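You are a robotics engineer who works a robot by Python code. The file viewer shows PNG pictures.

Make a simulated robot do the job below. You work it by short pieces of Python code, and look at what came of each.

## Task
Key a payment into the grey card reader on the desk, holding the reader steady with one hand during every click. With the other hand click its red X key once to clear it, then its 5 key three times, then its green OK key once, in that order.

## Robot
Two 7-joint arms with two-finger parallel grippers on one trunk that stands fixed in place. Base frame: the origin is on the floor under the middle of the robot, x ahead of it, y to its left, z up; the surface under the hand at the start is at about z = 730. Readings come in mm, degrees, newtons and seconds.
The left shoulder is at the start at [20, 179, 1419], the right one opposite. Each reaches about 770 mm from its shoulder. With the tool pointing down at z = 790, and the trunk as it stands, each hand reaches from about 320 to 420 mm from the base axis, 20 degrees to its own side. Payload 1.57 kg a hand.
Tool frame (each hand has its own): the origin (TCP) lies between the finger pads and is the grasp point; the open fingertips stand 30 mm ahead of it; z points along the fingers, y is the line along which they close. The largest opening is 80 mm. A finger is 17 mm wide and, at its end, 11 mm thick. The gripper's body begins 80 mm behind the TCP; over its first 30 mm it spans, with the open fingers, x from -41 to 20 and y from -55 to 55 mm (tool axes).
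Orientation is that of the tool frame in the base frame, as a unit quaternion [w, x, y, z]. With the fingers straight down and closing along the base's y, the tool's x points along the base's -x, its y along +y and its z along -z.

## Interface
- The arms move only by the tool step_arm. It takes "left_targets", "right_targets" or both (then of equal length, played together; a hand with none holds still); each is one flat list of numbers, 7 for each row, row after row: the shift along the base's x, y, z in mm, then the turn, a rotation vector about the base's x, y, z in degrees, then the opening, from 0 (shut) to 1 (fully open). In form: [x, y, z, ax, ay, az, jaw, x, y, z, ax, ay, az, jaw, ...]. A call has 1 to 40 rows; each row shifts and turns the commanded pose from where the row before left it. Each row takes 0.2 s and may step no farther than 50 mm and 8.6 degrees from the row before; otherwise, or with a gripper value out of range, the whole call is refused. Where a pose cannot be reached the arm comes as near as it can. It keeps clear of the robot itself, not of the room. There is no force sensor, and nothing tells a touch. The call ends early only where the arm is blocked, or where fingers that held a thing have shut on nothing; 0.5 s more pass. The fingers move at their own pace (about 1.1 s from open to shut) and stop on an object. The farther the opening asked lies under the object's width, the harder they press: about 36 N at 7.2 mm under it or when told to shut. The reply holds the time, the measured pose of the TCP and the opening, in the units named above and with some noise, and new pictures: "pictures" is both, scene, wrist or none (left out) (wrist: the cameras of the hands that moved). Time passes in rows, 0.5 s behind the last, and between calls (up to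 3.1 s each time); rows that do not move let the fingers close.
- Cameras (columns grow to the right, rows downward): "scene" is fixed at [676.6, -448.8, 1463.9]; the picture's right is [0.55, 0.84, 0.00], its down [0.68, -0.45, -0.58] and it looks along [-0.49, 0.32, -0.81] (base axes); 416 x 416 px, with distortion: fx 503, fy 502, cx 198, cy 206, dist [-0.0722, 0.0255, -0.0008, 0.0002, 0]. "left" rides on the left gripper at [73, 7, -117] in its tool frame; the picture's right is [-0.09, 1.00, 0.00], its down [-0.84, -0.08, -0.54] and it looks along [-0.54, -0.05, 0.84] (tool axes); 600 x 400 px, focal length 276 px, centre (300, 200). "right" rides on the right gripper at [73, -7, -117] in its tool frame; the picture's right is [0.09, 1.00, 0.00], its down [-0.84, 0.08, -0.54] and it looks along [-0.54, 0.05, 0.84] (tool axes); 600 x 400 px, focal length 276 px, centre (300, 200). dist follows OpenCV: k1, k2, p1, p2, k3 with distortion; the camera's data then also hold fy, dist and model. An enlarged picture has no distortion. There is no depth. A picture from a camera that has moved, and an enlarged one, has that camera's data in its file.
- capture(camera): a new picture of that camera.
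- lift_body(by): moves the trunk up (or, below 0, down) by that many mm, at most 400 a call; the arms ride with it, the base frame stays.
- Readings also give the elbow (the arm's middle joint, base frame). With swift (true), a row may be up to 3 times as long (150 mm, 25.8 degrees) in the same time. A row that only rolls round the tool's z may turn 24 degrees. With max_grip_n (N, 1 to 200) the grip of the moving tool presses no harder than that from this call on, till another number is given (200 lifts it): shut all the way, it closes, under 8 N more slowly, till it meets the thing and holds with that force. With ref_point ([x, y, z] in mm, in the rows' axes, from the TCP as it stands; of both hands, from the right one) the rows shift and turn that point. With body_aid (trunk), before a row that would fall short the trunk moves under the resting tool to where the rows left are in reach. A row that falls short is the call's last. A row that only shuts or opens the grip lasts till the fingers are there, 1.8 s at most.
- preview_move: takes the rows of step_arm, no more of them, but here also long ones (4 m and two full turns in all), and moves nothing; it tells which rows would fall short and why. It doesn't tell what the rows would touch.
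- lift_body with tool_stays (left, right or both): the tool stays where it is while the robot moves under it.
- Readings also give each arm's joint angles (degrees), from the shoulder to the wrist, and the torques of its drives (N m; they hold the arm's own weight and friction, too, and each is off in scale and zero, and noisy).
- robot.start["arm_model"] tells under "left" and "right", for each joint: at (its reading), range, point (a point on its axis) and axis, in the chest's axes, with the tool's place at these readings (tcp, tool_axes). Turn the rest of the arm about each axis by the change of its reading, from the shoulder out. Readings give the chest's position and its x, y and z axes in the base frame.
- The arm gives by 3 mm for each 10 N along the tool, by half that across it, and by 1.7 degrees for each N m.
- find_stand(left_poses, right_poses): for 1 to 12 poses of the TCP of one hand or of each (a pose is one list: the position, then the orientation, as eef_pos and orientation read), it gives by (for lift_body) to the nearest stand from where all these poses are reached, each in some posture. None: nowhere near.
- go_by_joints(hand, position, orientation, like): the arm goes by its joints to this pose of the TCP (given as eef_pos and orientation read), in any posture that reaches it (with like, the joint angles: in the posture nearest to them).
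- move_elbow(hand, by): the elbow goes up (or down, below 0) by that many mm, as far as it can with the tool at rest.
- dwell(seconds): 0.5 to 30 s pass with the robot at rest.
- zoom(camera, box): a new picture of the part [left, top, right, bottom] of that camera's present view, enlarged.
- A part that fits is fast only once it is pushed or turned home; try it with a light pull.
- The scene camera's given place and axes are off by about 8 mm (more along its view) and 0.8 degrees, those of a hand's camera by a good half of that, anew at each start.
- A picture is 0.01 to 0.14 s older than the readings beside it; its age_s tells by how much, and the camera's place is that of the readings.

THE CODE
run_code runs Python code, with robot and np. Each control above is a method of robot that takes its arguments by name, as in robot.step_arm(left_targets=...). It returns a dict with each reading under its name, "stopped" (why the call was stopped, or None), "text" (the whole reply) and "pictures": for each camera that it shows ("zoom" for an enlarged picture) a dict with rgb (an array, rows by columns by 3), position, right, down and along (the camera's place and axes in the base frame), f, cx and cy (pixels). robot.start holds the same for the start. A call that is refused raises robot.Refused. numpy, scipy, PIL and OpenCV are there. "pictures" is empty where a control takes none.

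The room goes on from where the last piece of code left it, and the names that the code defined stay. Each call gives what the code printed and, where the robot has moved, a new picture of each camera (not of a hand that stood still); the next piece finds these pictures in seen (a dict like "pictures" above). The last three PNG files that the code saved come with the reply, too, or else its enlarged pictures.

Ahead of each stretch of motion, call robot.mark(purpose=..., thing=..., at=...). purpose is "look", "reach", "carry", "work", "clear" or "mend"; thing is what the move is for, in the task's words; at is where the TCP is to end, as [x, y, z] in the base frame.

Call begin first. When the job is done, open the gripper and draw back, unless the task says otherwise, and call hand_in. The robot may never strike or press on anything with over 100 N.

Request:
begin()

```text
The code runs in /workdir/runs/start0.
clock: 0.0
left_eef_pos: [276.2, -13.1, 962.5]
left_orientation: [0.0, 0.001, 1.0, 0.0]
left_opening: 80.2
left_joint angles: [2.4, -5.5, -34.1, 99.6, -3.3, -104.6, 33.5]
left_joint torques: [5.66, -4.14, -0.11, 4.41, 0.03, 0.03, 0.07]
left_elbow: [55.2, 139.4, 1131.0]
right_eef_pos: [313.4, -340.1, 1040.9]
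right_orientation: [-0.001, -0.001, 1.0, -0.001]
right_opening: 80.0
right_joint angles: [8.9, 65.1, -25.2, 108.2, 61.7, -84.3, 27.1]
right_joint torques: [6.47, 7.74, 4.83, 1.11, 0.09, -0.02, -0.2]
right_elbow: [65.9, -436.3, 1289.8]
trunk travel left (down, up): [-472.0, 98.0]
chest position: [1.1, 0.2, 1418.9]
chest axes: [[1.0, 0.0004, 0.0], [-0.0004, 1.0, 0.0], [0.0, 0.0, 1.0]]
at 0 s; pictures: scene, right, left
```

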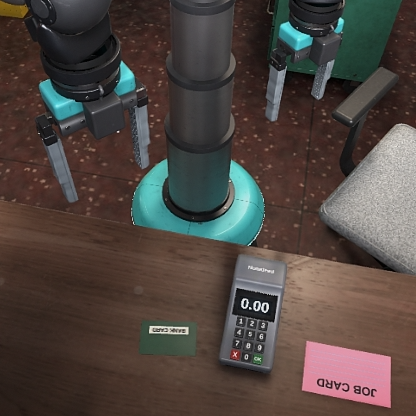

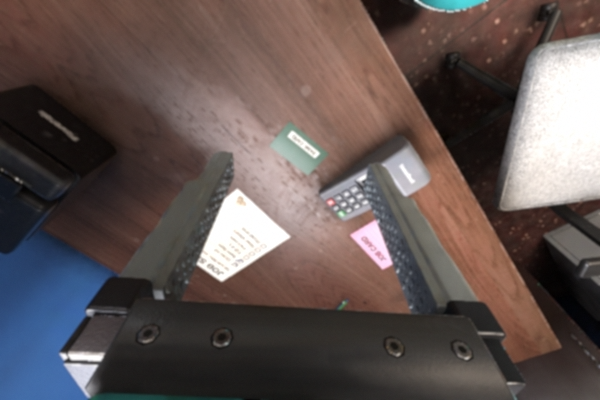

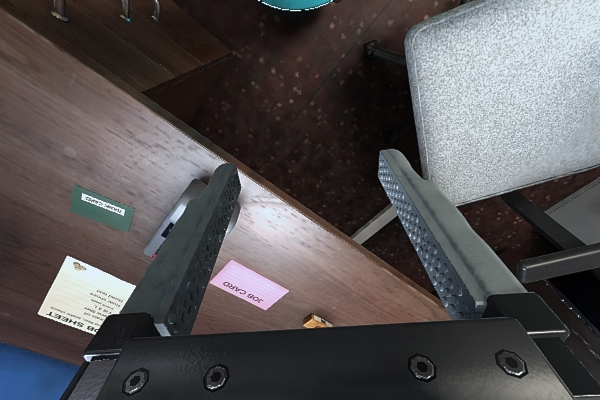

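```python
from PIL import Image
s=robot.start
print(s.keys())
for k,p in s['pictures'].items():
    print(k,{a:b for a,b in p.items() if a!='rgb'})
print(s['arm_model'])
z=robot.zoom(camera='scene',box=[180,245,320,385])
print(z['text'])
zs=z['pictures']['zoom']; print({a:b for a,b in zs.items() if a!='rgb'}, zs['rgb'].shape)
z=robot.zoom(camera='right',box=[300,120,450,240])
zr=z['pictures']['zoom']; print({a:b for a,b in zr.items() if a!='rgb'}, zr['rgb'].shape)
z=robot.zoom(camera='left',box=[120,150,280,280])
zl=z['pictures']['zoom']
```

```text
dict_keys(['stopped', 'text', 'clock', 'left_eef_pos', 'left_orientation', 'left_opening', 'left_joint angles', 'left_joint torques', 'left_elbow', 'right_eef_pos', 'right_orientation', 'right_opening', 'right_joint angles', 'right_joint torques', 'right_elbow', 'trunk travel left (down, up)', 'chest position', 'chest axes', 'pictures', 'arm_model'])
scene {'position': array([ 676.6, -448.8, 1463.9]), 'right': array([0.5499, 0.8352, 0.    ]), 'down': array([ 0.6787, -0.4469, -0.5828]), 'along': array([-0.4868,  0.3205, -0.8126]), 'f': 503.0, 'cx': 198.0, 'cy': 206.0, 'fy': 502.0, 'dist': array([-0.0722,  0.0255, -0.0008,  0.0002,  0.    ]), 'model': 'radial', 'age_s': 0.103}
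right {'position': array([ 241.7, -346.1, 1159.8]), 'right': array([-0.0929,  0.9957, -0.0014]), 'down': array([0.8376, 0.0789, 0.5405]), 'along': array([ 0.5384,  0.049 , -0.8413]), 'f': 276.2, 'cx': 300.0, 'cy': 200.0, 'age_s': 0.117}
left {'position': array([ 204.5,   -6.8, 1080.6]), 'right': array([9.040e-02, 9.959e-01, 7.000e-04]), 'down': array([ 0.8369, -0.0764,  0.5421]), 'along': array([ 0.5399, -0.0484, -0.8403]), 'f': 276.2, 'cx': 300.0, 'cy': 200.0, 'age_s': 0.117}
{'left': {'at': [2.37, -5.47, -34.09, 99.57, -3.3, -104.58, 33.54], 'range': [[-66.0, 170.0], [-23.0, 147.0], [-147.0, 147.0], [2.0, 144.0], [-164.0, 164.0], [-115.0, 115.0], [-172.0, 172.0]], 'point': [[20.0, 113.2, 0.0], [20.0, 179.2, 0.0], [23.6, 170.9, -86.9], [55.3, 135.7, -287.1], [129.8, 84.4, -292.8], [277.3, -13.3, -246.8], [277.2, -13.3, -301.8]], 'axis': [[0.0, -1.0, 0.0], [0.9991, 0.0, 0.0413], [-0.0411, 0.0953, 0.9946], [-0.5633, -0.8243, 0.0557], [-0.8069, 0.5344, -0.2517], [-0.5522, -0.8337, 0.0], [0.0, -0.0001, 1.0]], 'slides': [False, False, False, False, False, False, False], 'tcp': [277.2, -13.3, -456.8], 'tool_axes': [[-1.0, -0.0004, 0.0], [-0.0004, 1.0, 0.0001], [0.0, 0.0001, -1.0]]}, 'right': {'at': [8.89, 65.13, -25.23, 108.2, 61.72, -84.25, 27.06], 'range': [[-66.0, 170.0], [-23.0, 147.0], [-147.0, 147.0], [2.0, 144.0], [-164.0, 164.0], [-115.0, 115.0], [-172.0, 172.0]], 'point': [[20.0, -113.2, 0.0], [20.0, -179.2, 0.0], [25.7, -258.5, -36.3], [65.9, -438.3, -127.8], [152.3, -422.1, -149.8], [314.1, -339.2, -168.1], [314.1, -339.3, -223.1]], 'axis': [[0.0, -1.0, 0.0], [-0.988, 0.0, -0.1546], [0.065, -0.9073, -0.4154], [0.2943, -0.3804, 0.8768], [0.8855, 0.4536, -0.1004], [0.456, -0.89, 0.0012], [0.0003, -0.0012, -1.0]], 'slides': [False, False, False, False, False, False, False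], 'tcp': [314.2, -339.5, -378.1], 'tool_axes': [[-1.0, -0.0012, -0.0003], [-0.0012, 1.0, -0.0012], [0.0003, -0.0012, -1.0]]}}
2.91 times; it has an f, cx and cy of its own
{'position': array([ 676.6, -448.8, 1463.9]), 'right': array([0.5499, 0.8352, 0.    ]), 'down': array([ 0.6787, -0.4469, -0.5828]), 'along': array([-0.4868,  0.3205, -0.8126]), 'f': 1466.1, 'cx': 54.3, 'cy': -114.2, 'age_s': 0.103} (416, 416, 3)
{'position': array([ 241.7, -346.1, 1159.8]), 'right': array([-0.0929,  0.9957, -0.0014]), 'down': array([0.8376, 0.0789, 0.5405]), 'along': array([ 0.5384,  0.049 , -0.8413]), 'f': 920.5, 'cx': 50.0, 'cy': 266.7, 'age_s': 0.117} (400, 600, 3)
at 0 s; pictures: 002_zoom.png, 003_zoom.png, 004_zoom.png
```

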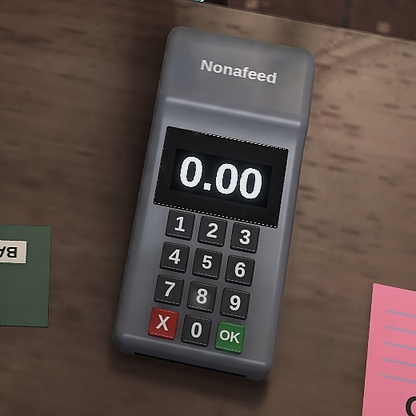

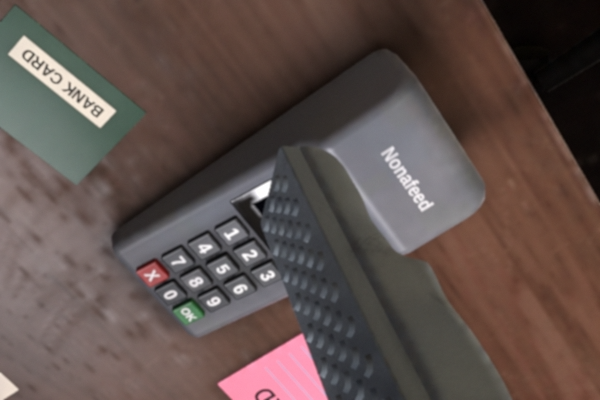

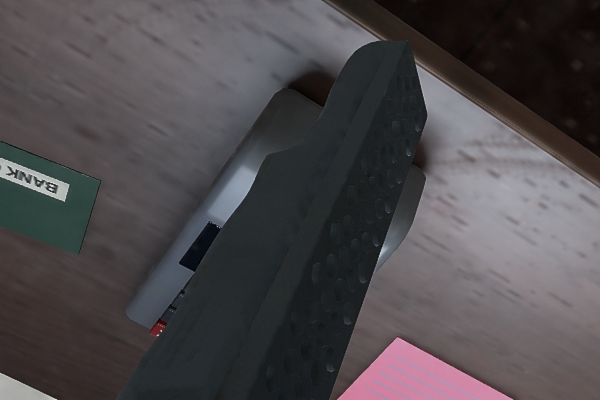

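```python
import cv2
def ray(p,u,v):
    if 'dist' in p:
        K=np.array([[p['f'],0,p['cx']],[0,p['fy'],p['cy']],[0,0,1]])
        x,y=cv2.undistortPoints(np.array([[[u,v]]],float),K,np.array(p['dist']))[0,0]
    else:
        x=(u-p['cx'])/p['f']; y=(v-p['cy'])/p['f']
    d=np.array(p['along'])+x*np.array(p['right'])+y*np.array(p['down'])
    return np.array(p['position'],float),d/np.linalg.norm(d)
def onz(p,u,v,z):
    o,d=ray(p,u,v); return o+d*(z-o[2])/d[2]
def tri(*obs):
    A=np.zeros((3,3));b=np.zeros(3);R=[]
    for p,u,v in obs:
        o,d=ray(p,u,v);M=np.eye(3)-np.outer(d,d);A+=M;b+=M@o;R.append((M,o))
    x=np.linalg.solve(A,b)
    return x.round(1),[round(float(np.linalg.norm(M@(x-o))),1) for M,o in R]
def proj(p,X):
    d=np.array(X,float)-p['position']; z=d@p['along']
    return np.array([p['cx']+p['f']*(d@p['right'])/z,p['cy']+p['f']*(d@p['down'])/z])
np.set_printoptions(suppress=True,precision=2,linewidth=150)
F={'X':((163,322),(153,274)),'5':((207,262),(223,267)),'OK':((230,336),(188,315)),'1':((180,223),(232,233)),'3':((245,236),(266,274)),'0':((196,329),(170,294)),'7':((169,289),(178,260)),'9':((235,302),(213,301)),'N':((205,66),(389,155)),'d':((272,77),(425,204))}
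for k,(a,b) in F.items(): print(k,tri((zs,*a),(zr,*b)))
P=s['pictures']
for n,a,b,c in [('bank1',(141,321),(290,122),(74,184)),('bank2',(197,322),(328,155),(135,208)),('bank3',(195,355),(305,176),(128,232)),('bank4',(140,354),(270,145),(70,211))]:
    print(n,tri((P['scene'],*a),(P['right'],*b),(P['left'],*c)),onz(P['scene'],*a,730),onz(P['right'],*b,730),onz(P['left'],*c,730))
z1=robot.zoom(camera='scene',box=[212,308,282,378])['pictures']['zoom']
z2=robot.zoom(camera='scene',box=[222,250,292,320])['pictures']['zoom']
z3=robot.zoom(camera='right',box=[190,170,310,290])['pictures']['zoom']
```

```text
X (array([ 500.8, -268.6,  753.9]), [0.6, 0.6])
5 (array([ 489.6, -234.1,  759.5]), [0.3, 0.3])
OK (array([ 524.7, -245.7,  754.9]), [0.4, 0.4])
1 (array([ 466.8, -234.5,  763.5]), [0.2, 0.2])
3 (array([ 490. , -211.4,  762.4]), [0.2, 0.2])
0 (array([ 512.6, -257.4,  754. ]), [0.3, 0.3])
7 (array([ 489.6, -257.2,  756.2]), [0.3, 0.3])
9 (array([ 513. , -234.3,  756.9]), [0.1, 0.1])
N (array([ 409.1, -177.5,  782.3]), [0.4, 0.4])
d (array([ 433.1, -152. ,  780.5]), [0.2, 0.2])
bank1 (array([ 372.6, -352. ,  730.4]), [2.0, 2.1, 0.4]) [ 371.88 -353.9   730.  ] [ 373.69 -350.14  730.  ] [ 372.29 -352.01  730.  ]
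bank2 (array([ 421.8, -282.2,  730.2]), [0.9, 1.3, 1.0]) [ 420.79 -282.25  730.  ] [ 423.2  -282.71  730.  ] [ 421.29 -281.14  730.  ]
bank3 (array([ 465.2, -314.4,  730.5]), [2.1, 2.7, 2.5]) [ 462.97 -313.52  730.  ] [ 466.18 -316.99  730.  ] [ 466.15 -312.11  730.  ]
bank4 (array([ 416. , -381. ,  730.8]), [1.1, 1.9, 1.3]) [ 416.76 -381.32  730.  ] [ 414.61 -380.01  730.  ] [ 417.59 -383.7   730.  ]
at 0 s; pictures: 005_zoom.png, 006_zoom.png, 007_zoom.png
```

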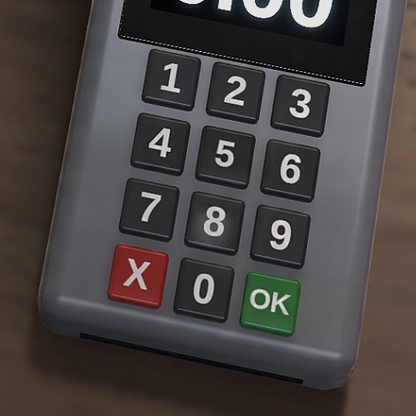

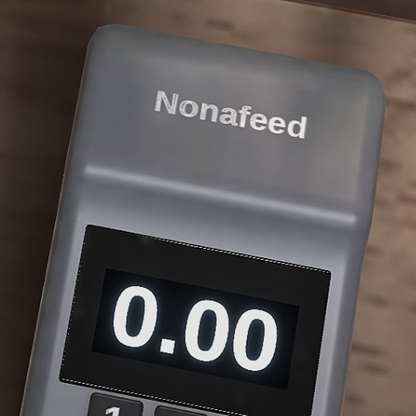

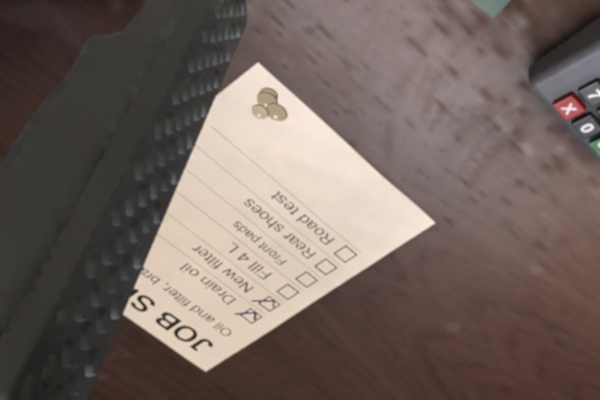

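```python
f1=robot.zoom(camera='scene',box=[30,140,100,210])['pictures']['zoom']
f2=robot.zoom(camera='scene',box=[105,105,175,175])['pictures']['zoom']
f3=robot.zoom(camera='scene',box=[260,55,335,130])['pictures']['zoom']
```

```text
at 0 s; pictures: 008_zoom.png, 009_zoom.png, 010_zoom.png
```

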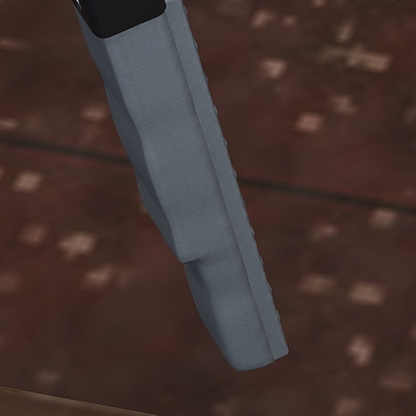

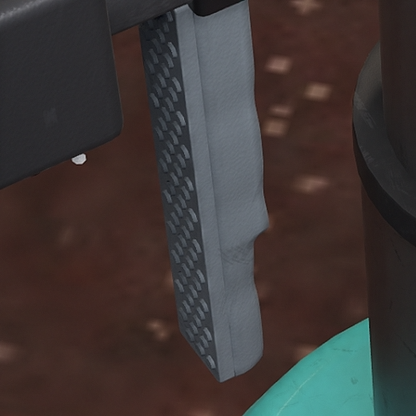

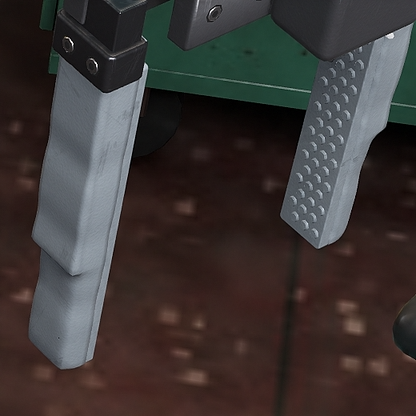

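```python
g1=robot.zoom(camera='right',box=[170,140,270,207])['pictures']['zoom']
g2=robot.zoom(camera='right',box=[330,150,430,217])['pictures']['zoom']
g3=robot.zoom(camera='left',box=[350,140,450,207])['pictures']['zoom']
```

```text
at 0 s; pictures: 011_zoom.png, 012_zoom.png, 013_zoom.png
```

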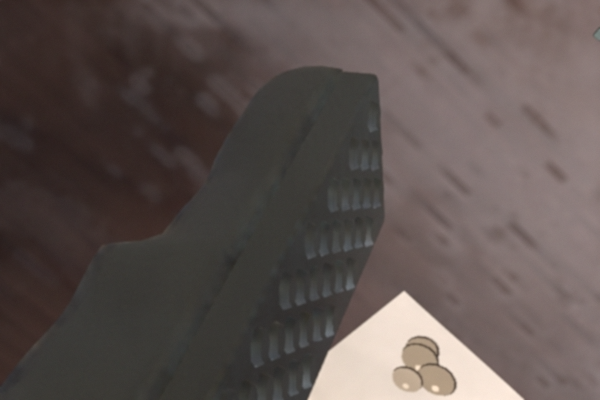

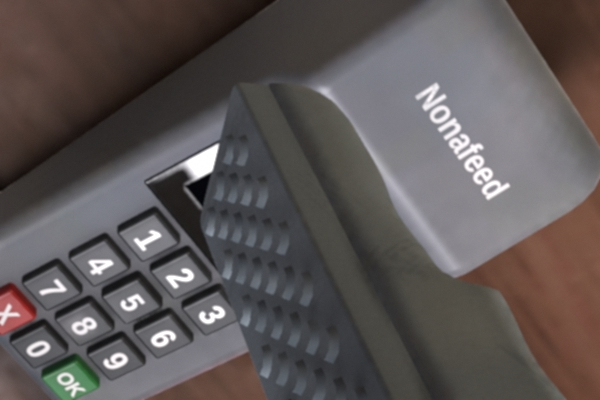

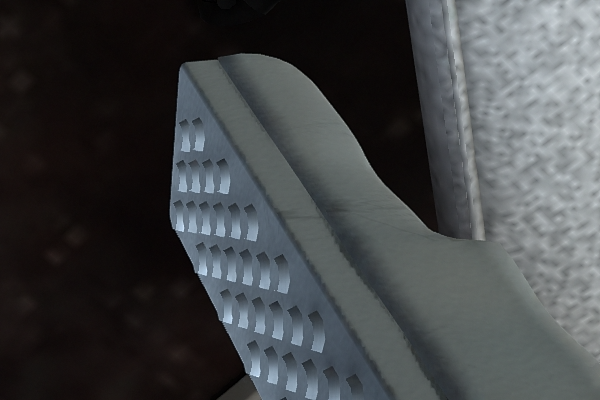

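```python
K={'1':((170,78),(147,238)),'2':((235,91),(181,276)),'3':((300,104),(212,315)),'4':((160,143),(98,264)),'5':((225,154),(131,301)),'6':((290,169),(164,338)),'7':((150,207),(51,289)),'8':((214,222),(84,326)),'9':((280,235),(116,360)),'0':((203,289),(37,349)),'OK':((269,302),(69,383))}
T={}
for k,(a,b) in K.items():
    T[k],r=tri((z1,*a),(g2,*b)); print(k,T[k],r)
grid={'1':(-1,1),'2':(0,1),'3':(1,1),'4':(-1,0),'5':(0,0),'6':(1,0),'7':(-1,-1),'8':(0,-1),'9':(1,-1),'0':(0,-2),'OK':(1,-2),'X':(-1,-2)}
A=np.array([[1,*grid[k]] for k in T]);B=np.array([T[k] for k in T])
c,du,dv=np.linalg.lstsq(A,B,rcond=None)[0]
print(c,du,dv,np.linalg.norm(du),np.linalg.norm(dv),np.degrees(np.arctan2(du[1],du[0])),np.degrees(np.arctan2(dv[1],dv[0])),np.degrees(np.arcsin(dv[2]/np.linalg.norm(dv))))
th=np.radians(44.5)
U=np.array([np.cos(th),np.sin(th),0]);V=np.array([-np.sin(th),np.cos(th),0]);Z=np.array([0,0,1.])
C0=np.array([c[0],c[1],0])
def loc(X): d=np.array(X)-C0; return np.array([d@U,d@V,d[2]])
def W(u,v,z): return C0+u*U+v*V+z*Z
for n,p,uv,zz in [('bl',z1,(40,305),747),('br',z1,(357,355),747),('l',z1,(90,0),760),('r',z1,(398,0),762),('tl',z2,(88,52),776),('tr',z2,(384,95),776),('l2',z2,(66,170),770),('r2',z2,(372,215),770),('l3',z2,(28,415),760),('r3',z2,(350,415),760),('top',z2,(230,38),778),('humpfront',z2,(220,195),778)]:
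    print(n,loc(onz(p,*uv,zz)))
for n,p,uv,zz in [('side bottom',zr,(120,228),731),('side bottom',zr,(378,52),731),('far top',zr,(410,250),778),('far top',zr,(480,208),778),('far low',zr,(200,335),749),('far low',zr,(285,298),757),('back',zr,(440,110),778),('l',zl,(283,90),731),('l',zl,(128,312),745),('l',zl,(424,180),778)]:
    print(n,loc(onz(p,*uv,zz)))
print('disp bl',loc(tri((z2,60,379),(g2,146,181))[0]))
for uv in [(0,199),(200,233),(415,273)]: print('edge',onz(P['scene'],*uv,730),loc(onz(P['scene'],*uv,730)))
```

```text
1 [ 466.9 -234.9  763.2] [0.3, 0.3]
2 [ 478.6 -222.9  762.7] [0.5, 0.5]
3 [ 490.5 -211.4  763.2] [0.5, 0.5]
4 [ 478.5 -246.2  760. ] [0.3, 0.3]
5 [ 489.9 -234.4  760.2] [0.2, 0.2]
6 [ 501.8 -222.7  759.9] [0.7, 0.7]
7 [ 489.8 -257.4  757.3] [0.2, 0.2]
8 [ 501.6 -246.   757.2] [0.6, 0.6]
9 [ 513.1 -234.1  756.6] [0.6, 0.6]
0 [ 513.  -257.6  754.3] [0.5, 0.5]
OK [ 524.4 -245.9  754.2] [0.5, 0.5]
[ 490.07 -234.48  760.06] [11.67 11.69 -0.11] [-11.4   11.48   2.93] 16.522822601568045 16.447103108781874 45.044583189822596 134.8006018257847 10.256781520115952
bl [-38.86 -42.75 747.  ]
br [ 39.37 -38.55 747.  ]
l [-40.69  33.77 760.  ]
r [ 37.09  49.59 762.  ]
tl [-39.96 111.72 776.  ]
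tr [ 38.52 115.33 776.  ]
l2 [-39.91  79.09 770.  ]
r2 [ 39.81  82.95 770.  ]
l3 [-37.88  14.49 760.  ]
r3 [ 41.41  31.54 760.  ]
top [ -3.62 122.74 778.  ]
humpfront [  0.3   76.17 778.  ]
side bottom [-37.57 -35.11 731.  ]
side bottom [-37.78 120.01 731.  ]
far top [ 37.6   81.21 778.  ]
far top [ 37.27 117.82 778.  ]
far low [ 36.64 -36.48 749.  ]
far low [ 39.05  14.95 757.  ]
back [-20.38 125.72 778.  ]
l [-36.58 119.76 731.  ]
l [-34.19 -44.63 745.  ]
l [ 30.49 152.22 778.  ]
disp bl [-31.33  25.29 761.6 ]
edge [  24.17 -453.99  730.  ] [-486.17  169.99  730.  ]
edge [ 286.94 -188.12  730.  ] [-112.39  175.45  730.  ]
edge [549.66  65.94 730.  ] [253.07 172.51 730.  ]
at 0 s; pictures: none, as the robot has not moved
```

```python
from scipy.spatial.transform import Rotation as Rot, Slerp
th=np.radians(44.9)
U=np.array([np.cos(th),np.sin(th),0]);V=np.array([-np.sin(th),np.cos(th),0])
def q2R(q): return Rot.from_quat([q[1],q[2],q[3],q[0]])
def R2q(R): q=R.as_quat(); return [q[3],q[0],q[1],q[2]]
def frame(y,z): return Rot.from_matrix(np.column_stack([np.cross(y,z),y,z]))
a=np.radians(33); RR=frame(V,-Z*np.cos(a)+U*np.sin(a))
b=np.radians(20); RL=frame(U,-Z*np.cos(b)-V*np.sin(b))
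print(RR.as_matrix(),RL.as_matrix())
N=Z*np.cos(np.radians(10))-V*np.sin(np.radians(10))
tip=np.array([8.5,47.5,30])
def key(k): return c+grid[k][0]*du+grid[k][1]*dv
rp=[list(key(k)+h*N-RR.apply(tip))+R2q(RR) for k in ['X','5','OK'] for h in (-4,30)]
Lg=W(0,106,772)
lp=[list(Lg)+R2q(RL),list(Lg-RL.apply([0,0,60]))+R2q(RL)]
print(np.array(rp),np.array(lp))
r=robot.find_stand(left_poses=[[float(x) for x in p] for p in lp],right_poses=[[float(x) for x in p] for p in rp]);print(r['text'])
for n,p,R,sh in [('L',Lg,RL,[20,179,1419]),('R',np.array(rp[4][:3]),RR,[20,-179,1419])]:
    w=p-R.apply([0,0,210]);print(n,w,[(d,round(np.linalg.norm(w-np.array(sh)+[0,0,d]))) for d in (0,100,150,200,250,300)])
```

```text
[[-0.59 -0.71  0.39]
 [-0.59  0.71  0.38]
 [-0.54  0.   -0.84]] [[-0.66  0.71  0.24]
 [ 0.67  0.71 -0.24]
 [-0.34  0.   -0.94]]
[[ 527.72 -308.79  780.16    0.26   -0.37    0.89    0.11]
 [ 531.89 -312.98  813.65    0.26   -0.37    0.89    0.11]
 [ 516.59 -274.13  785.91    0.26   -0.37    0.89    0.11]
 [ 520.76 -278.32  819.39    0.26   -0.37    0.89    0.11]
 [ 551.07 -285.41  779.94    0.26   -0.37    0.89    0.11]
 [ 555.24 -289.59  813.42    0.26   -0.37    0.89    0.11]] [[ 415.25 -159.39  772.      0.16    0.38    0.91   -0.07]
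 [ 400.77 -144.86  828.38    0.16    0.38    0.91   -0.07]]
by: -400.0
L [ 364.55 -108.52  969.34] [(0, 635), (100, 569), (150, 540), (200, 514), (250, 491), (300, 473)]
R [ 470.05 -366.14  956.06] [(0, 672), (100, 608), (150, 579), (200, 554), (250, 532), (300, 514)]
at 0 s; pictures: scene
```

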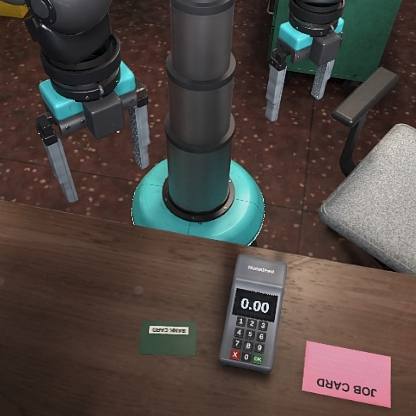

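```python
from scipy.optimize import least_squares
AM=s['arm_model']
def fk(hand,q,chest):
    m=AM[hand];R=np.eye(3);t=np.zeros(3);pts=[]
    for i in range(7):
        p=np.array(m['point'][i]);ax=np.array(m['axis'][i]);ax=ax/np.linalg.norm(ax)
        pts.append(R@p+t+chest)
        Ri=Rot.from_rotvec(ax*np.radians(q[i]-m['at'][i])).as_matrix()
        t=R@(p-Ri@p)+t;R=R@Ri
    return R@np.array(m['tcp'])+t+chest,Rot.from_matrix(R@np.array(m['tool_axes']).T),np.array(pts)
def ik(hand,p,R,chest,q0=None):
    m=AM[hand];q0=np.array(m['at'] if q0 is None else q0,float);rg=np.array(m['range'])
    def f(q):
        x,Q,_=fk(hand,q,chest)
        return np.r_[x-p,np.degrees((Q*R.inv()).as_rotvec())*3,0.01*(q-q0)]
    r=least_squares(f,q0,bounds=(rg[:,0],rg[:,1]))
    return r.x,np.linalg.norm(r.fun[:6]),fk(hand,r.x,chest)[2][3]
for d in (200,250,300,350,400):
    ch=np.array([1.1,0.2,1418.9-d])
    print(d,'L',*ik('left',Lg,RL,ch))
    print(d,'R',*ik('right',np.array(rp[4][:3]),RR,ch))
fl=lambda P:[[float(x) for x in p] for p in P]
print(robot.find_stand(left_poses=fl(lp))['text'])
print(robot.find_stand(right_poses=fl(rp))['text'])
```

```text
200 L [ 27.99 -17.1  -41.18  60.2    6.97 -72.03  -1.32] 0.0043725651576303915 [167.9   76.01 987.98]
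200 R [ 44.45  27.55 -25.94  33.17  70.36 -58.65 -68.29] 0.025240912005846362 [ 224.04 -302.73 1048.37]
250 L [ 28.81 -16.59 -41.1   70.31   7.62 -82.34  -0.21] 0.003175828756426429 [171.68  78.48 939.32]
250 R [ 41.87  34.01 -27.77  50.36  69.88 -64.22 -55.71] 0.0124895949406187 [ 205.75 -330.96 1000.43]
300 L [ 31.13 -17.25 -40.37  77.45   8.47 -91.55   0.78] 0.002643032135346612 [180.47  75.6  896.66]
300 R [ 42.76  38.18 -27.76  60.22  69.87 -69.73 -48.02] 0.009257510496939939 [ 200.38 -348.65  961.9 ]
350 L [ 34.69 -18.76 -39.08  82.31   9.52 -99.93   1.74] 0.0024485746191229537 [192.79  68.92 859.42]
350 R [ 45.45  40.99 -27.21  66.58  70.29 -75.44 -42.49] 0.007794694370814266 [ 201.41 -360.23  926.73]
400 L [  39.41  -20.88  -37.2    85.14   10.79 -107.51    2.72] 0.0024756295505841625 [207.32  59.67 827.71]
400 R [ 49.6   42.69 -26.64  70.38  70.94 -81.31 -38.34] 0.007108964357756081 [ 207.   -367.12  893.9 ]
by: -400.0
by: -400.0
at 0 s; pictures: scene
```

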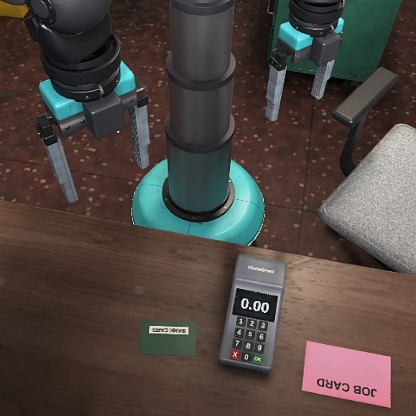

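```python
cmd={'left':[np.array(s['left_eef_pos'],float),q2R(s['left_orientation'])],'right':[np.array(s['right_eef_pos'],float),q2R(s['right_orientation'])]}
def seg(p0,R0,p1,R1,n,jaw=1.0,ease=True):
    t=np.linspace(0,1,n+1)
    if ease: t=0.4*t+0.6*(1-np.cos(np.pi*t))/2
    rv=np.degrees((R1*R0.inv()).as_rotvec());rows=[]
    for d in np.diff(t): rows+=[*(np.array(p1)-p0)*d,*(rv*d),jaw]
    return [float(x) for x in rows]
Lpre=Lg-RL.apply([0,0,175])
Rhov=key('X')+45*N-RR.apply(tip)
D=250
print(Lpre,Rhov)
lr=seg(*cmd['left'],Lpre,RL,10);rr=seg(*cmd['right'],Rhov+D*Z,RR,10)
print(robot.preview_move(left_targets=lr,right_targets=rr)['text'])
q=None
for d in (0,50,100,150,200,250):
    q,e,el=ik('left',Lpre,RL,np.array([1.1,0.2,1418.9-d]),q);print(d,q,round(e,2),el)
for h in (120,60,0):
    q,e,el=ik('left',Lg-RL.apply([0,0,h]),RL,np.array([1.1,0.2,1418.9-250]),q);print(h,q,round(e,2),el)
```

```text
[ 373.   -117.    936.45] [ 533.73 -314.82  828.42]
every row is in reach
0 [ 17.91  -7.65 -44.4   73.8    7.32 -71.89  -0.42] 0.0 [ 128.26  121.08 1153.04]
50 [ 18.56  -7.3  -43.92  84.02   7.73 -82.3    0.45] 0.0 [ 131.5   123.01 1103.95]
100 [ 20.5   -8.12 -43.13  91.86   8.4  -92.08   1.27] 0.0 [ 140.39  119.17 1058.69]
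150 [  23.61   -9.95  -41.95   97.7     9.28 -101.41    2.1 ] 0.0 [ 153.89  110.49 1017.54]
200 [  27.82  -12.65  -40.29  101.69   10.33 -110.28    2.95] 0.0 [170.89  97.82 981.26]
250 [  40.28   -8.18  -45.59  103.87   25.03 -115.     15.83] 0.0 [220.64 118.03 964.01]
120 [  37.35   -7.25  -48.6    96.18   22.36 -104.6    13.67] 0.0 [209.53 121.66 952.74]
60 [ 35.47  -7.96 -50.98  85.09  20.09 -92.88  11.37] 0.0 [201.16 117.38 946.87]
0 [ 35.21 -10.75 -52.45  70.3   18.65 -80.25   8.85] 0.0 [197.69 103.12 948.53]
at 0 s; pictures: scene
```

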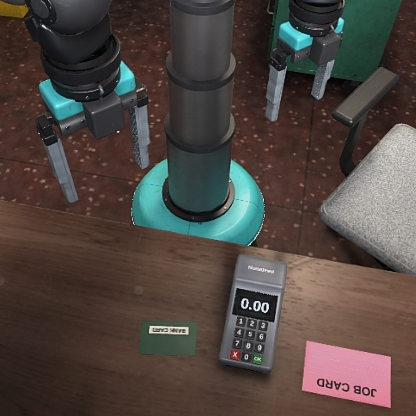

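```python
Lpre=Lg-RL.apply([0,0,120])
lr=seg(*cmd['left'],Lpre,RL,10);rr=seg(*cmd['right'],Rhov+D*Z,RR,10)
t=robot.preview_move(left_targets=lr,right_targets=rr)['text'];print(t)
if 'every row is in reach' in t:
    robot.mark(purpose='reach',thing='grey card reader',at=[float(x) for x in Lpre])
    r=robot.step_arm(left_targets=lr,right_targets=rr);print(r['text'])
    cmd['left']=[Lpre.copy(),RL];cmd['right']=[Rhov+D*Z,RR]
    print(Lpre,Rhov+D*Z)
```

```text
every row is in reach
clock: 2.9
left_eef_pos: [389.2, -131.3, 883.7]
left_orientation: [0.16, 0.378, 0.91, -0.066]
left_opening: 80.2
left_joint angles: [29.9, -8.7, -60.4, 50.2, 19.7, -54.5, 8.0]
left_joint torques: [9.45, -4.83, 1.98, 4.35, 0.06, 0.36, 0.0]
left_elbow: [175.8, 109.4, 1179.7]
right_eef_pos: [534.7, -315.0, 1079.2]
right_orientation: [0.263, -0.365, 0.887, 0.109]
right_opening: 80.0
right_joint angles: [40.6, 42.3, -27.1, 61.0, 73.8, -69.5, -50.9]
right_joint torques: [11.31, 5.2, 4.05, 2.17, 0.57, 0.36, -0.2]
right_elbow: [186.9, -365.7, 1263.0]
left joints allow a turn about the tool's z of: [210.0, 0.0]
right joints allow a turn about the tool's z of: [230.0, -120.0]
trunk travel left (down, up): [-472.0, 98.0]
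chest position: [1.4, 0.2, 1418.8]
chest axes: [[1.0, 0.0, -0.0002], [0.0, 1.0, 0.0], [0.0002, 0.0, 1.0]]
[ 386.28 -130.32  884.76] [ 533.73 -314.82 1078.42]
at 3 s; pictures: scene, right, left
```

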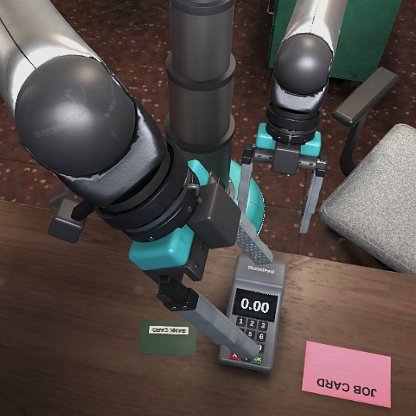

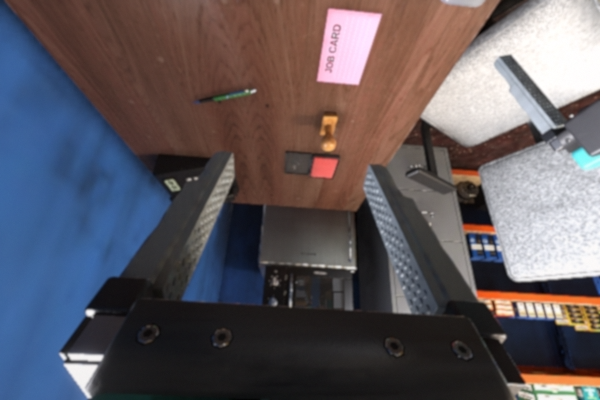

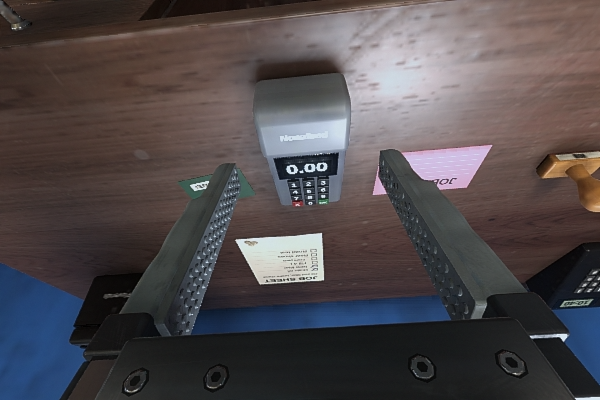

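```python
seen1=dict(seen)
l1=robot.zoom(camera='left',box=[200,68,410,208])['pictures']['zoom']
l1k=robot.zoom(camera='left',box=[258,146,358,213])['pictures']['zoom']
robot.mark(purpose='reach',thing='red X key',at=[float(x) for x in Rhov])
r=robot.lift_body(by=-D,tool_stays='left');print(r['text'])
cmd['right']=[Rhov.copy(),RR]
```

```text
clock: 7.6
left_eef_pos: [388.3, -131.5, 885.1]
left_orientation: [0.16, 0.378, 0.909, -0.067]
left_opening: 80.2
left_joint angles: [41.2, -4.4, -52.7, 95.4, 27.7, -102.0, 18.1]
left_joint torques: [10.58, -3.67, 2.91, 3.71, -0.07, 0.3, 0.05]
left_elbow: [222.9, 136.1, 965.5]
right_eef_pos: [534.7, -314.7, 829.8]
right_orientation: [0.263, -0.364, 0.887, 0.108]
right_opening: 80.0
right_joint angles: [40.6, 42.4, -27.4, 61.1, 74.0, -69.3, -50.7]
right_joint torques: [11.16, 4.89, 4.02, 2.17, 0.42, 0.3, -0.2]
right_elbow: [185.8, -366.0, 1015.3]
trunk travel left (down, up): [-222.0, 348.0]
chest position: [1.2, 0.7, 1170.2]
chest axes: [[1.0, 0.0, 0.0], [0.0, 1.0, 0.0], [0.0, 0.0, 1.0]]
at 8 s; pictures: scene, right, 024_zoom.png, 025_zoom.png
```

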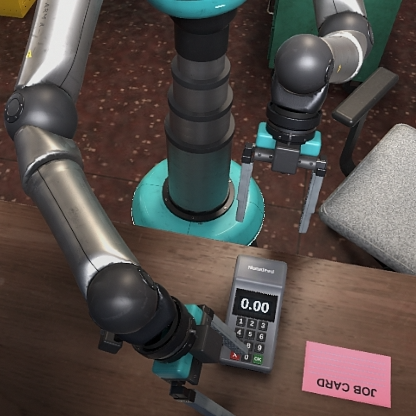

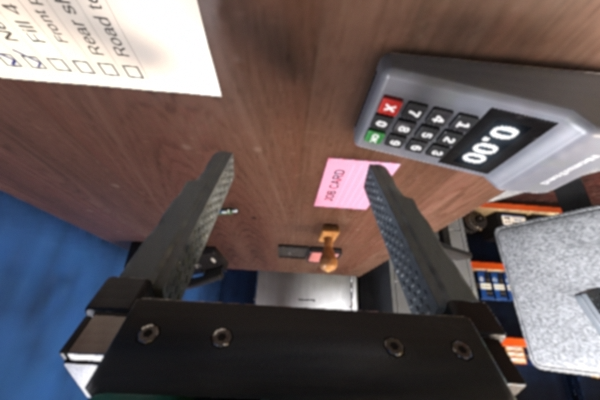

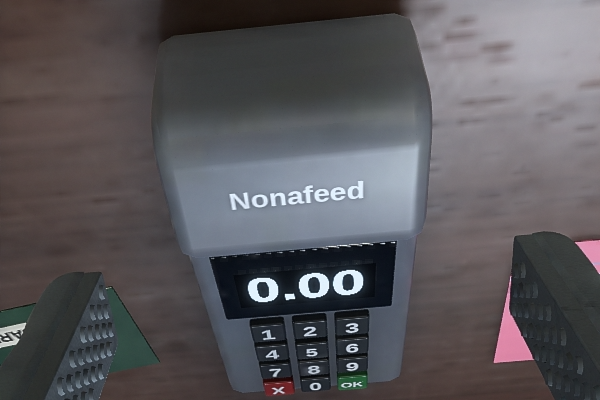

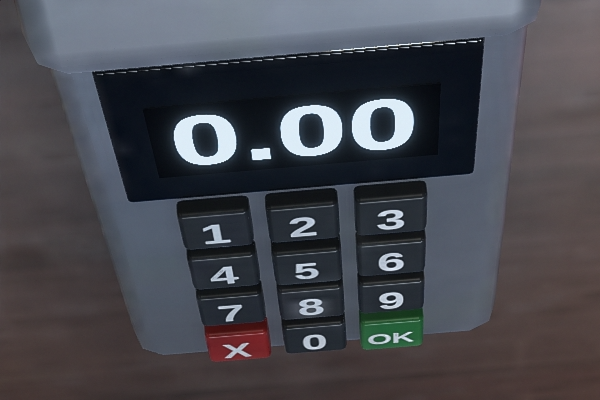

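```python
r2=r
r2k=robot.zoom(camera='right',box=[350,85,500,185])['pictures']['zoom']
s2l=robot.zoom(camera='scene',box=[225,190,320,285])['pictures']['zoom']
s2r=robot.zoom(camera='scene',box=[205,305,275,375])['pictures']['zoom']
Rm=q2R(r['right_orientation']);pm=np.array(r['right_eef_pos'])
Lm=q2R(r['left_orientation']);pl=np.array(r['left_eef_pos'])
for k in ['X','5','OK','1','3']: print(k,proj(r2k,key(k)),proj(l1k,key(k)),proj(s2r,key(k)))
for x in (8.5,-8.5):
    for y in (40,51): print('R',x,y,proj(r2k,pm+Rm.apply([x,y,30])),proj(s2r,pm+Rm.apply([x,y,30])))
for x in (8.5,-8.5):
    for y in (40,-40): print('L',x,y,proj(s2l,pl+Lm.apply([x,y,30])),proj(l1,np.array([389.2, -131.3, 883.7])+Lm.apply([x,y,30])))
print(loc(pl),loc(pl+Lm.apply([0,0,30])))
```

```text
X [166.2   68.87] [228.09 339.12] [179.38 291.77]
5 [314.11 179.56] [295.17 259.17] [267.07 172.17]
OK [101.11 194.1 ] [379.88 326.35] [312.68 318.82]
1 [464.73 138.87] [204.01 224.8 ] [212.67  94.85]
3 [356.07 254.7 ] [376.93 209.64] [342.42 120.17]
R 8.5 40 [ 83.06 303.67] [184.45 291.86]
R 8.5 51 [156.72 310.1 ] [192.25 246.21]
R -8.5 40 [ 57.43 403.97] [248.93 290.83]
R -8.5 51 [127.21 409.72] [256.23 244.56]
L 8.5 40 [316.08 148.77] [485.38 237.94]
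L 8.5 -40 [ 79.7  108.44] [ 91.72 271.55]
L -8.5 40 [314.5  178.66] [481.86 312.93]
L -8.5 -40 [ 73.65 137.18] [109.37 342.95]
[  0.6  144.78 885.1 ] [  0.56 134.53 856.91]
at 8 s; pictures: 028_zoom.png, 029_zoom.png, 030_zoom.png
```

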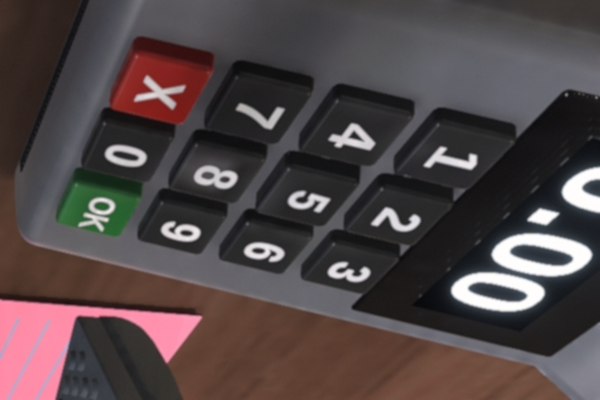

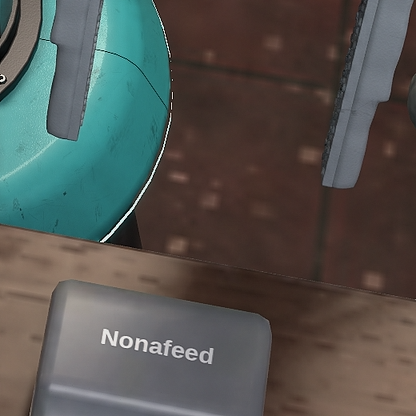

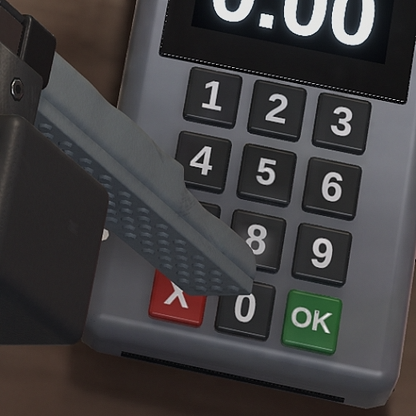

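```python
poses={'R0':(np.array(s['right_eef_pos']),q2R(s['right_orientation'])),'L0':(np.array(s['left_eef_pos']),q2R(s['left_orientation'])),
'L1':(np.array([389.2,-131.3,883.7]),q2R([0.16,0.378,0.91,-0.066])),'L2':(pl,Lm),'R2':(pm,Rm)}
OB=[] # (cam, picture, campose id, kind, what, uv)
for k,(a_,b_) in K.items():
    OB.append(('scene',z1,None,'key',k,a_));OB.append(('right',g2,'R0','key',k,b_))
OB.append(('scene',z1,None,'key','X',(137,275)))
for k,uv in {'1':(217,234),'2':(303,227),'3':(391,220),'4':(224,274),'5':(307,271),'6':(391,262),'7':(231,313),'8':(311,307),'9':(391,300),'X':(237,350),'0':(314,342),'OK':(391,338)}.items(): OB.append(('left',l1k,'L1','key',k,uv))
for k,uv in {'1':(452,160),'2':(396,220),'3':(349,271),'4':(353,136),'5':(308,201),'6':(264,251),'7':(258,116),'8':(215,176),'9':(180,232),'X':(159,92),'0':(126,155),'OK':(96,214)}.items(): OB.append(('right',r2k,'R2','key',k,uv))
for p,pid,sx,sy,uv in [(s2r,'R2',1,1,(194,296)),(s2r,'R2',-1,1,(257,292)),(s2l,'L2',-1,-1,(78,141)),(s2l,'L2',-1,1,(323,186)),(f1,'R0',-1,-1,(289,353)),(f2,'R0',-1,1,(220,382)),(f2,'R0',1,1,(180,328)),(f3,'L0',-1,1,(319,249)),(f3,'L0',1,1,(280,216)),(f3,'L0',-1,-1,(93,358))]:
    OB.append(('scene',p,None,'tip',(pid,sx,sy),uv))
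for cam,p,pid,sx,sy,uv in [('right',g1,'R0',1,-1,(378,74)),('right',g1,'R0',-1,-1,(385,218)),('right',g2,'R0',1,1,(237,82)),('right',g2,'R0',-1,1,(200,225)),('right',r2k,'R2',1,1,(77,317)),('left',g3,'L0',1,1,(180,62)),('left',g3,'L0',-1,1,(170,222)),('left',l1,'L1',1,-1,(101,272)),('left',l1,'L1',1,1,(514,236))]:
    OB.append((cam,p,pid,'tip',(pid,sx,sy),uv))
FP={'N':[409.1,-177.5,782.3],'d':[433,-152,781],'dbl':W(-31,25,762),'dbr':W(31,25,762),'dtl':W(-31,66,769),'dtr':W(31,66,769)}
for cam,p,pid,n,uv in [('scene',z2,None,'N',(164,102)),('scene',z2,None,'d',(297,129)),('left',l1,'L1','N',(239,201)),('left',l1,'L1','d',(355,193)),('right',g2,'R0','N',(431,98)),('right',g2,'R0','d',(494,217)),
 ('scene',z2,None,'dbl',(60,380)),('left',l1k,'L1','dbl',(128,202)),('right',r2k,'R2','dbl',(563,92)),('right',g2,'R0','dbl',(146,181)),
 ('scene',z1,None,'dbr',(365,85)),('left',l1k,'L1','dbr',(473,173)),('right',r2k,'R2','dbr',(353,308)),
 ('scene',z2,None,'dtl',(87,225)),('left',l1k,'L1','dtl',(93,74)),('scene',z2,None,'dtr',(331,271)),('left',l1k,'L1','dtr',(485,40)),('right',r2k,'R2','dtr',(551,356))]:
    OB.append((cam,p,pid,'pt',n,uv))
def solve():
    pids=list(poses);fps=list(FP);cams=['scene','left','right']
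    def unpack(x):
        i=0;ce={};pe={};fp={}
        for k in cams: ce[k]=x[i:i+6];i+=6
        for k in pids: pe[k]=x[i:i+6];i+=6
        for k in fps: fp[k]=x[i:i+3];i+=3
        return ce,pe,fp,x[i:i+7],x[i+7:i+10]
    def keyp(g,k):
        u=np.array([np.cos(g[3]),np.sin(g[3]),0]);v=np.array([-np.sin(g[3])*np.cos(g[4]),np.cos(g[3])*np.cos(g[4]),np.sin(g[4])])
        return g[:3]+grid[k][0]*g[5]*u+grid[k][1]*g[6]*v
    def f(x):
        ce,pe,fp,g,tp=unpack(x);res=[]
        for cam,p,pid,kind,w,uv in OB:
            if kind=='key': X=keyp(g,w)
            elif kind=='pt': X=fp[w]
            else:
                p0,R0=poses[w[0]];e=pe[w[0]]
                X=p0+e[:3]+(Rot.from_rotvec(e[3:])*R0).apply([w[1]*tp[0],w[2]*tp[1],tp[2]])
            if pid:
                p0=poses[pid][0];e=pe[pid];X=p0+Rot.from_rotvec(-e[3:]).apply(X-p0-e[:3])
            res+=list((proj(corr(p,ce[cam]),X)-uv)/2.0)
        for k in cams: m=1 if k=='scene' else .6; res+=list(ce[k][:3]/(6*m))+list(ce[k][3:]/np.radians(.6*m))
        for k in pids: res+=list(pe[k][:3]/.7)+list(pe[k][3:]/np.radians(.2))
        res+=list((tp-[8.5,40.5,30])/.6)
        return np.array(res)
    x0=np.r_[np.zeros(18+6*len(pids)),np.ravel([FP[k] for k in fps]),c,th,np.radians(10),16.5,16.5,8.5,40.5,30]
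    o=least_squares(f,x0,x_scale='jac',loss='soft_l1');return o,unpack(o.x),keyp
def corr(p,e):
    M=np.column_stack([p['right'],p['down'],p['along']]);M2=M@Rot.from_rotvec(e[3:]).as_matrix()
    d=dict(p);d.update(position=p['position']+M@e[:3],right=M2[:,0],down=M2[:,1],along=M2[:,2]);return d
o,(ce,pe,fp,g,tp),keyp=solve()
print('rms px',2*np.sqrt(np.mean(o.fun[:2*len(OB)]**2)))
for k in ce: print(k,ce[k][:3],np.degrees(ce[k][3:]))
for k in pe: print(k,pe[k][:3],np.degrees(pe[k][3:]))
print(g[:3],np.degrees(g[3:5]),g[5:],tp)
for k in fp: print(k,loc(fp[k]))
print(loc(g[:3]))
for ob,e in zip(OB,o.fun[:2*len(OB)].reshape(-1,2)*2):
    if np.linalg.norm(e)>4: print(ob[0],ob[2:],e)
```

```text
rms px 2.436225816090825
scene [-8.33  0.1  -2.18] [ 0.11  0.42 -0.52]
left [-3.83 -2.14  3.98] [-0.08  0.03 -0.5 ]
right [-0.46 -1.95 -7.05] [-0.09 -0.12 -0.05]
R0 [-0.01 -0.1   0.15] [-0.15 -0.15  0.07]
L0 [ 0.28  0.05 -0.21] [-0.04 -0.02  0.  ]
L1 [ 0.06 -0.17  0.26] [-0.02 -0.08  0.01]
L2 [-0.24 -0.02  0.07] [-0.01  0.01 -0.01]
R2 [-0.06  0.32 -0.3 ] [ 0.06  0.29 -0.04]
[ 488.75 -235.29  761.27] [44.92 10.31] [16.5  16.56] [ 8.42 41.1  30.02]
N [-18.69  99.33 782.43]
d [ 16.23  98.67 782.99]
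dbl [-33.02  25.43 762.49]
dbr [ 30.34  26.09 762.29]
dtl [-33.04  65.91 770.55]
dtr [ 30.3   66.59 770.27]
[ -1.51   0.36 761.27]
scene (None, 'tip', ('R2', 1, 1), (194, 296)) [-1.37 -5.37]
right ('R2', 'tip', ('R2', 1, 1), (77, 317)) [6.87 5.53]
left ('L1', 'tip', ('L1', 1, -1), (101, 272)) [0.45 5.41]
left ('L1', 'tip', ('L1', 1, 1), (514, 236)) [ 3.12 10.06]
right ('R0', 'pt', 'd', (494, 217)) [ -0.92 -24.39]
at 8 s; pictures: none, as the robot has not moved
```

```python
cp=robot.capture(camera='left');print(cp.keys(),cp['text'])
for cam in ('left','right'):
    ps=[robot.capture(camera=cam)['pictures'][cam] for i in range(6)]
    print(np.array([np.r_[p['position'],p['along']*100] for p in ps]))
for n,p in [('l1',l1),('l1k',l1k),('seen1',seen1['left']),('r2k',r2k),('g1',g1),('g2',g2),('g3',g3)]: print(n,p['position'],p['along']*100)
for n,p,pid in [('L0',g3,'L0'),('L1',l1,'L1'),('R0',g2,'R0'),('R2',r2k,'R2')]:
    p0,R0=poses[pid];print(n,R0.inv().apply(p['position']-p0),R0.inv().apply(p['along'])*100,R0.inv().apply(p['right'])*100,p['f'],p['cx'],p['cy'])
```

```text
dict_keys(['stopped', 'text', 'taken', 'pictures']) taken
[[315.3  -48.9  969.5   52.53 -59.8  -60.53]
 [315.3  -48.9  969.5   52.53 -59.8  -60.53]
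 [315.3  -48.9  969.5   52.53 -59.8  -60.53]
 [315.3  -48.9  969.5   52.53 -59.8  -60.53]
 [315.3  -48.9  969.5   52.53 -59.8  -60.53]
 [315.3  -48.9  969.5   52.53 -59.8  -60.53]]
[[ 450.8  -408.4   888.7    61.27   67.73  -40.72]
 [ 450.8  -408.4   888.7    61.27   67.73  -40.72]
 [ 450.8  -408.4   888.7    61.27   67.73  -40.72]
 [ 450.8  -408.4   888.7    61.27   67.73  -40.72]
 [ 450.8  -408.4   888.7    61.27   67.73  -40.72]
 [ 450.8  -408.4   888.7    61.27   67.73  -40.72]]
l1 [316.4 -49.2 969.1] [ 52.28 -59.9  -60.65]
l1k [316.4 -49.2 969.1] [ 52.28 -59.9  -60.65]
seen1 [316.4 -49.2 969.1] [ 52.28 -59.9  -60.65]
r2k [ 450.8 -408.4  888.7] [ 61.27  67.73 -40.72]
g1 [ 241.7 -346.1 1159.8] [ 53.84   4.9  -84.13]
g2 [ 241.7 -346.1 1159.8] [ 53.84   4.9  -84.13]
g3 [ 204.5   -6.8 1080.6] [ 53.99  -4.84 -84.03]
L0 [  71.71    6.16 -118.1 ] [-54.    -4.73  84.03] [-8.84 99.61 -0.07] 1648.7 -297.0 358.2
L1 [  73.89    6.45 -117.61] [-53.92  -5.29  84.05] [-9.3  99.57  0.31] 789.0 285.7 377.1
R0 [  71.95   -6.09 -118.74] [-54.02   4.96  84.01] [ 9.09 99.59 -0.04] 1648.7 -177.6 298.5
R2 [  73.13   -7.74 -117.81] [-54.25   5.16  83.85] [ 9.39 99.55 -0.06] 1104.6 -200.0 460.0
at 8 s; pictures: none, as the robot has not moved
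```

```python
MOUNT={}
for cam,sg in (('left',1),('right',-1)):
    al=np.array([-.5405,-.0500*sg,.8399]);ri=np.array([-.092*sg,.9958,0]);al/=np.linalg.norm(al);ri-=al*(ri@al);ri/=np.linalg.norm(ri)
    MOUNT[cam]=dict(position=np.array([72.8,6.7*sg,-117.4]),right=ri,down=np.cross(al,ri),along=al)
def toolcam(cam,p): d=dict(p);d.update(MOUNT[cam]);return d
def pose_from_cam(cam,p):
    m=MOUNT[cam];R=Rot.from_matrix(np.column_stack([p['right'],p['down'],p['along']])@np.column_stack([m['right'],m['down'],m['along']]).T)
    return p['position']-R.apply(m['position']),R
def avgpose(pr,cam,p):
    p2,R2=pose_from_cam(cam,p);return (0.6*pr[0]+0.4*p2,Rot.concatenate([pr[1],R2]).mean())
for pid,cam,p in [('L0','left',g3),('L1','left',l1),('R0','right',g2),('R2','right',r2k),('L2','left',cp['pictures']['left'])]:
    poses[pid]=avgpose(poses[pid],cam,p);print(pid,poses[pid][0])
OB=[ob for ob in OB if not(ob[0]=='right' and ob[4]=='d')]
def solve():
    pids=list(poses);fps=list(FP);cams=['scene','left','right']
    def unpack(x):
        i=0;ce={};pe={};fp={}
        for k in cams: ce[k]=x[i:i+6];i+=6
        for k in pids: pe[k]=x[i:i+6];i+=6
        for k in fps: fp[k]=x[i:i+3];i+=3
        return ce,pe,fp,x[i:i+7],x[i+7:i+10]
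    def f(x):
        ce,pe,fp,g,tp=unpack(x);res=[]
        for cam,p,pid,kind,w,uv in OB:
            if kind=='key': X=keyp(g,w)
            elif kind=='pt': X=fp[w]
            else:
                p0,R0=poses[w[0]];e=pe[w[0]]
                X=p0+e[:3]+(Rot.from_rotvec(e[3:])*R0).apply([w[1]*tp[0],w[2]*tp[1],tp[2]])
            if pid:
                p0,R0=poses[pid];e=pe[pid];X=(Rot.from_rotvec(e[3:])*R0).inv().apply(X-p0-e[:3]);p=toolcam(cam,p)
            res+=list((proj(corr(p,ce[cam]),X)-uv)/2.0)
        for k in cams: m=1 if k=='scene' else .6; res+=list(ce[k][:3]/(np.array([6,6,9])*m))+list(ce[k][3:]/np.radians(.6*m))
        for k in pids: res+=list(pe[k][:3]/.6)+list(pe[k][3:]/np.radians(.15))
        res+=list((tp-[8.5,40.5,30])/.6)
        return np.array(res)
    x0=np.r_[np.zeros(18+6*len(pids)),np.ravel([FP[k] for k in fps]),c,th,np.radians(10),16.5,16.5,8.5,40.5,30]
    o=least_squares(f,x0,x_scale='jac');return o,unpack(o.x)
def report():
    print('rms px',2*np.sqrt(np.mean(o.fun[:2*len(OB)]**2)))
    for k in ce: print(k,ce[k][:3],np.degrees(ce[k][3:]))
    for k in pe: print(k,pe[k][:3],np.degrees(pe[k][3:]),'loc',loc(poses[k][0]+pe[k][:3]))
    print(g[:3],np.degrees(g[3:5]),g[5:],tp,loc(g[:3]))
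    for k in fp: print(k,loc(fp[k]))
    for ob,e in zip(OB,o.fun[:2*len(OB)].reshape(-1,2)*2):
        if np.linalg.norm(e)>3.5: print(ob[0],ob[2:],e)
o,(ce,pe,fp,g,tp)=solve();report()
def wcam(cam,p,pid=None):
    if cam=='scene': return corr(p,ce['scene'])
    d=corr(toolcam(cam,p),ce[cam]);p0,R0=poses[pid];e=pe.get(pid,np.zeros(6));R=Rot.from_rotvec(e[3:])*R0
    d['position']=p0+e[:3]+R.apply(d['position'])
    for k in ('right','down','along'): d[k]=R.apply(d[k])
    return d
w1=wcam('left',l1,'L1');w2=wcam('scene',z2);w3=wcam('scene',z1)
for n,p,uv,zz in [('l',w1,(152,125),772),('r',w1,(432,100),772),('l',w1,(173,230),772),('r',w1,(426,215),772),('l',w1,(228,380),748),('r',w1,(402,370),748),('tl',w2,(88,52),774),('tr',w2,(384,95),774),('l2',w2,(66,170),770),('r2',w2,(372,215),770),('bl',w3,(40,305),748),('br',w3,(357,355),748)]:
    print(n,loc(onz(p,*uv,zz)))
```

```text
L0 [276.61 -13.17 962.76]
L1 [ 388.66 -131.14  883.57]
R0 [ 313.72 -339.88 1041.42]
R2 [ 534.82 -315.04  829.99]
L2 [ 387.82 -131.08  884.64]
rms px 0.8863287555313297
scene [-7.33  1.42 -1.7 ] [ 0.24  0.35 -0.45]
left [-4.5  -1.59  2.67] [-0.15  0.01 -0.07]
right [ 0.16 -1.04 -7.2 ] [-0.2 -0.2 -0.1]
R0 [ 0.14 -0.06  0.05] [-0.03 -0.07 -0.  ] loc [-199.26   49.68 1041.48]
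L0 [ 0.2   0.14 -0.07] [-0.02 -0.01 -0.01] loc [  5.25 307.4  962.69]
L1 [-0.12 -0.28  0.05] [-0.06 -0.01  0.06] loc [  0.83 144.67 883.62]
L2 [-0.16  0.    0.06] [-0.01  0.01 -0.01] loc [  0.44 145.53 884.69]
R2 [-0.03  0.27 -0.09] [ 0.02  0.06 -0.05] loc [-25.   -88.44 829.9 ]
[ 488.69 -235.57  762.99] [44.82 10.06] [16.46 16.47] [ 8.36 41.09 30.09] [ -1.75   0.2  762.99]
N [-18.76  98.95 783.78]
d [ 15.81  98.43 783.72]
dbl [-33.07  25.2  763.97]
dbr [ 30.07  25.76 763.98]
dtl [-33.16  65.74 771.84]
dtr [ 30.12  66.13 771.72]
l [-40.83 119.61 772.  ]
r [ 38.61 119.32 772.  ]
l [-42.81  79.79 772.  ]
r [ 39.29  76.97 772.  ]
l [-41.68 -34.39 748.  ]
r [ 37.98 -36.76 748.  ]
tl [-41.25 115.32 774.  ]
tr [ 37.85 119.02 774.  ]
l2 [-41.25  81.31 770.  ]
r2 [ 38.85  85.21 770.  ]
bl [-40.47 -41.48 748.  ]
br [ 37.93 -37.37 748.  ]
at 8 s; pictures: none, as the robot has not moved
```

```python
wl0=wcam('left',zl,'L0');wr0=wcam('right',zr,'R0');ws0=wcam('scene',zs)
print('bank',tri((ws0,50,226),(wr0,146,115),(wl0,101,181)),tri((ws0,47,326),(wr0,79,184),(wl0,79,253)))
for n,p,uv,zz in [('l',wl0,(277,93),735),('l',wl0,(126,312),740),('l',wl0,(200,200),740),('sb',wr0,(120,228),733),('sb',wr0,(378,52),733),('far',wr0,(410,250),778),('far',wr0,(480,208),778)]:
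    print(n,loc(onz(p,*uv,zz)))
l2a=robot.zoom(camera='left',box=[245,68,360,145])['pictures']['zoom']
l2b=robot.zoom(camera='left',box=[250,135,360,210])['pictures']['zoom']
r2b=robot.zoom(camera='right',box=[345,40,600,210])['pictures']['zoom']
```

```text
bank (array([ 419.9, -283.2,  732.3]), [0.8, 0.6, 0.7]) (array([ 463.2, -313.2,  731.9]), [0.6, 0.4, 0.4])
l [-40.41 118.17 735.  ]
l [-38.63 -51.77 740.  ]
l [-40.87  43.47 740.  ]
sb [-39.74 -35.62 733.  ]
sb [-39.41 120.8  733.  ]
far [ 38.14  81.44 778.  ]
far [ 37.87 118.51 778.  ]
at 8 s; pictures: 044_zoom.png, 045_zoom.png, 046_zoom.png
```

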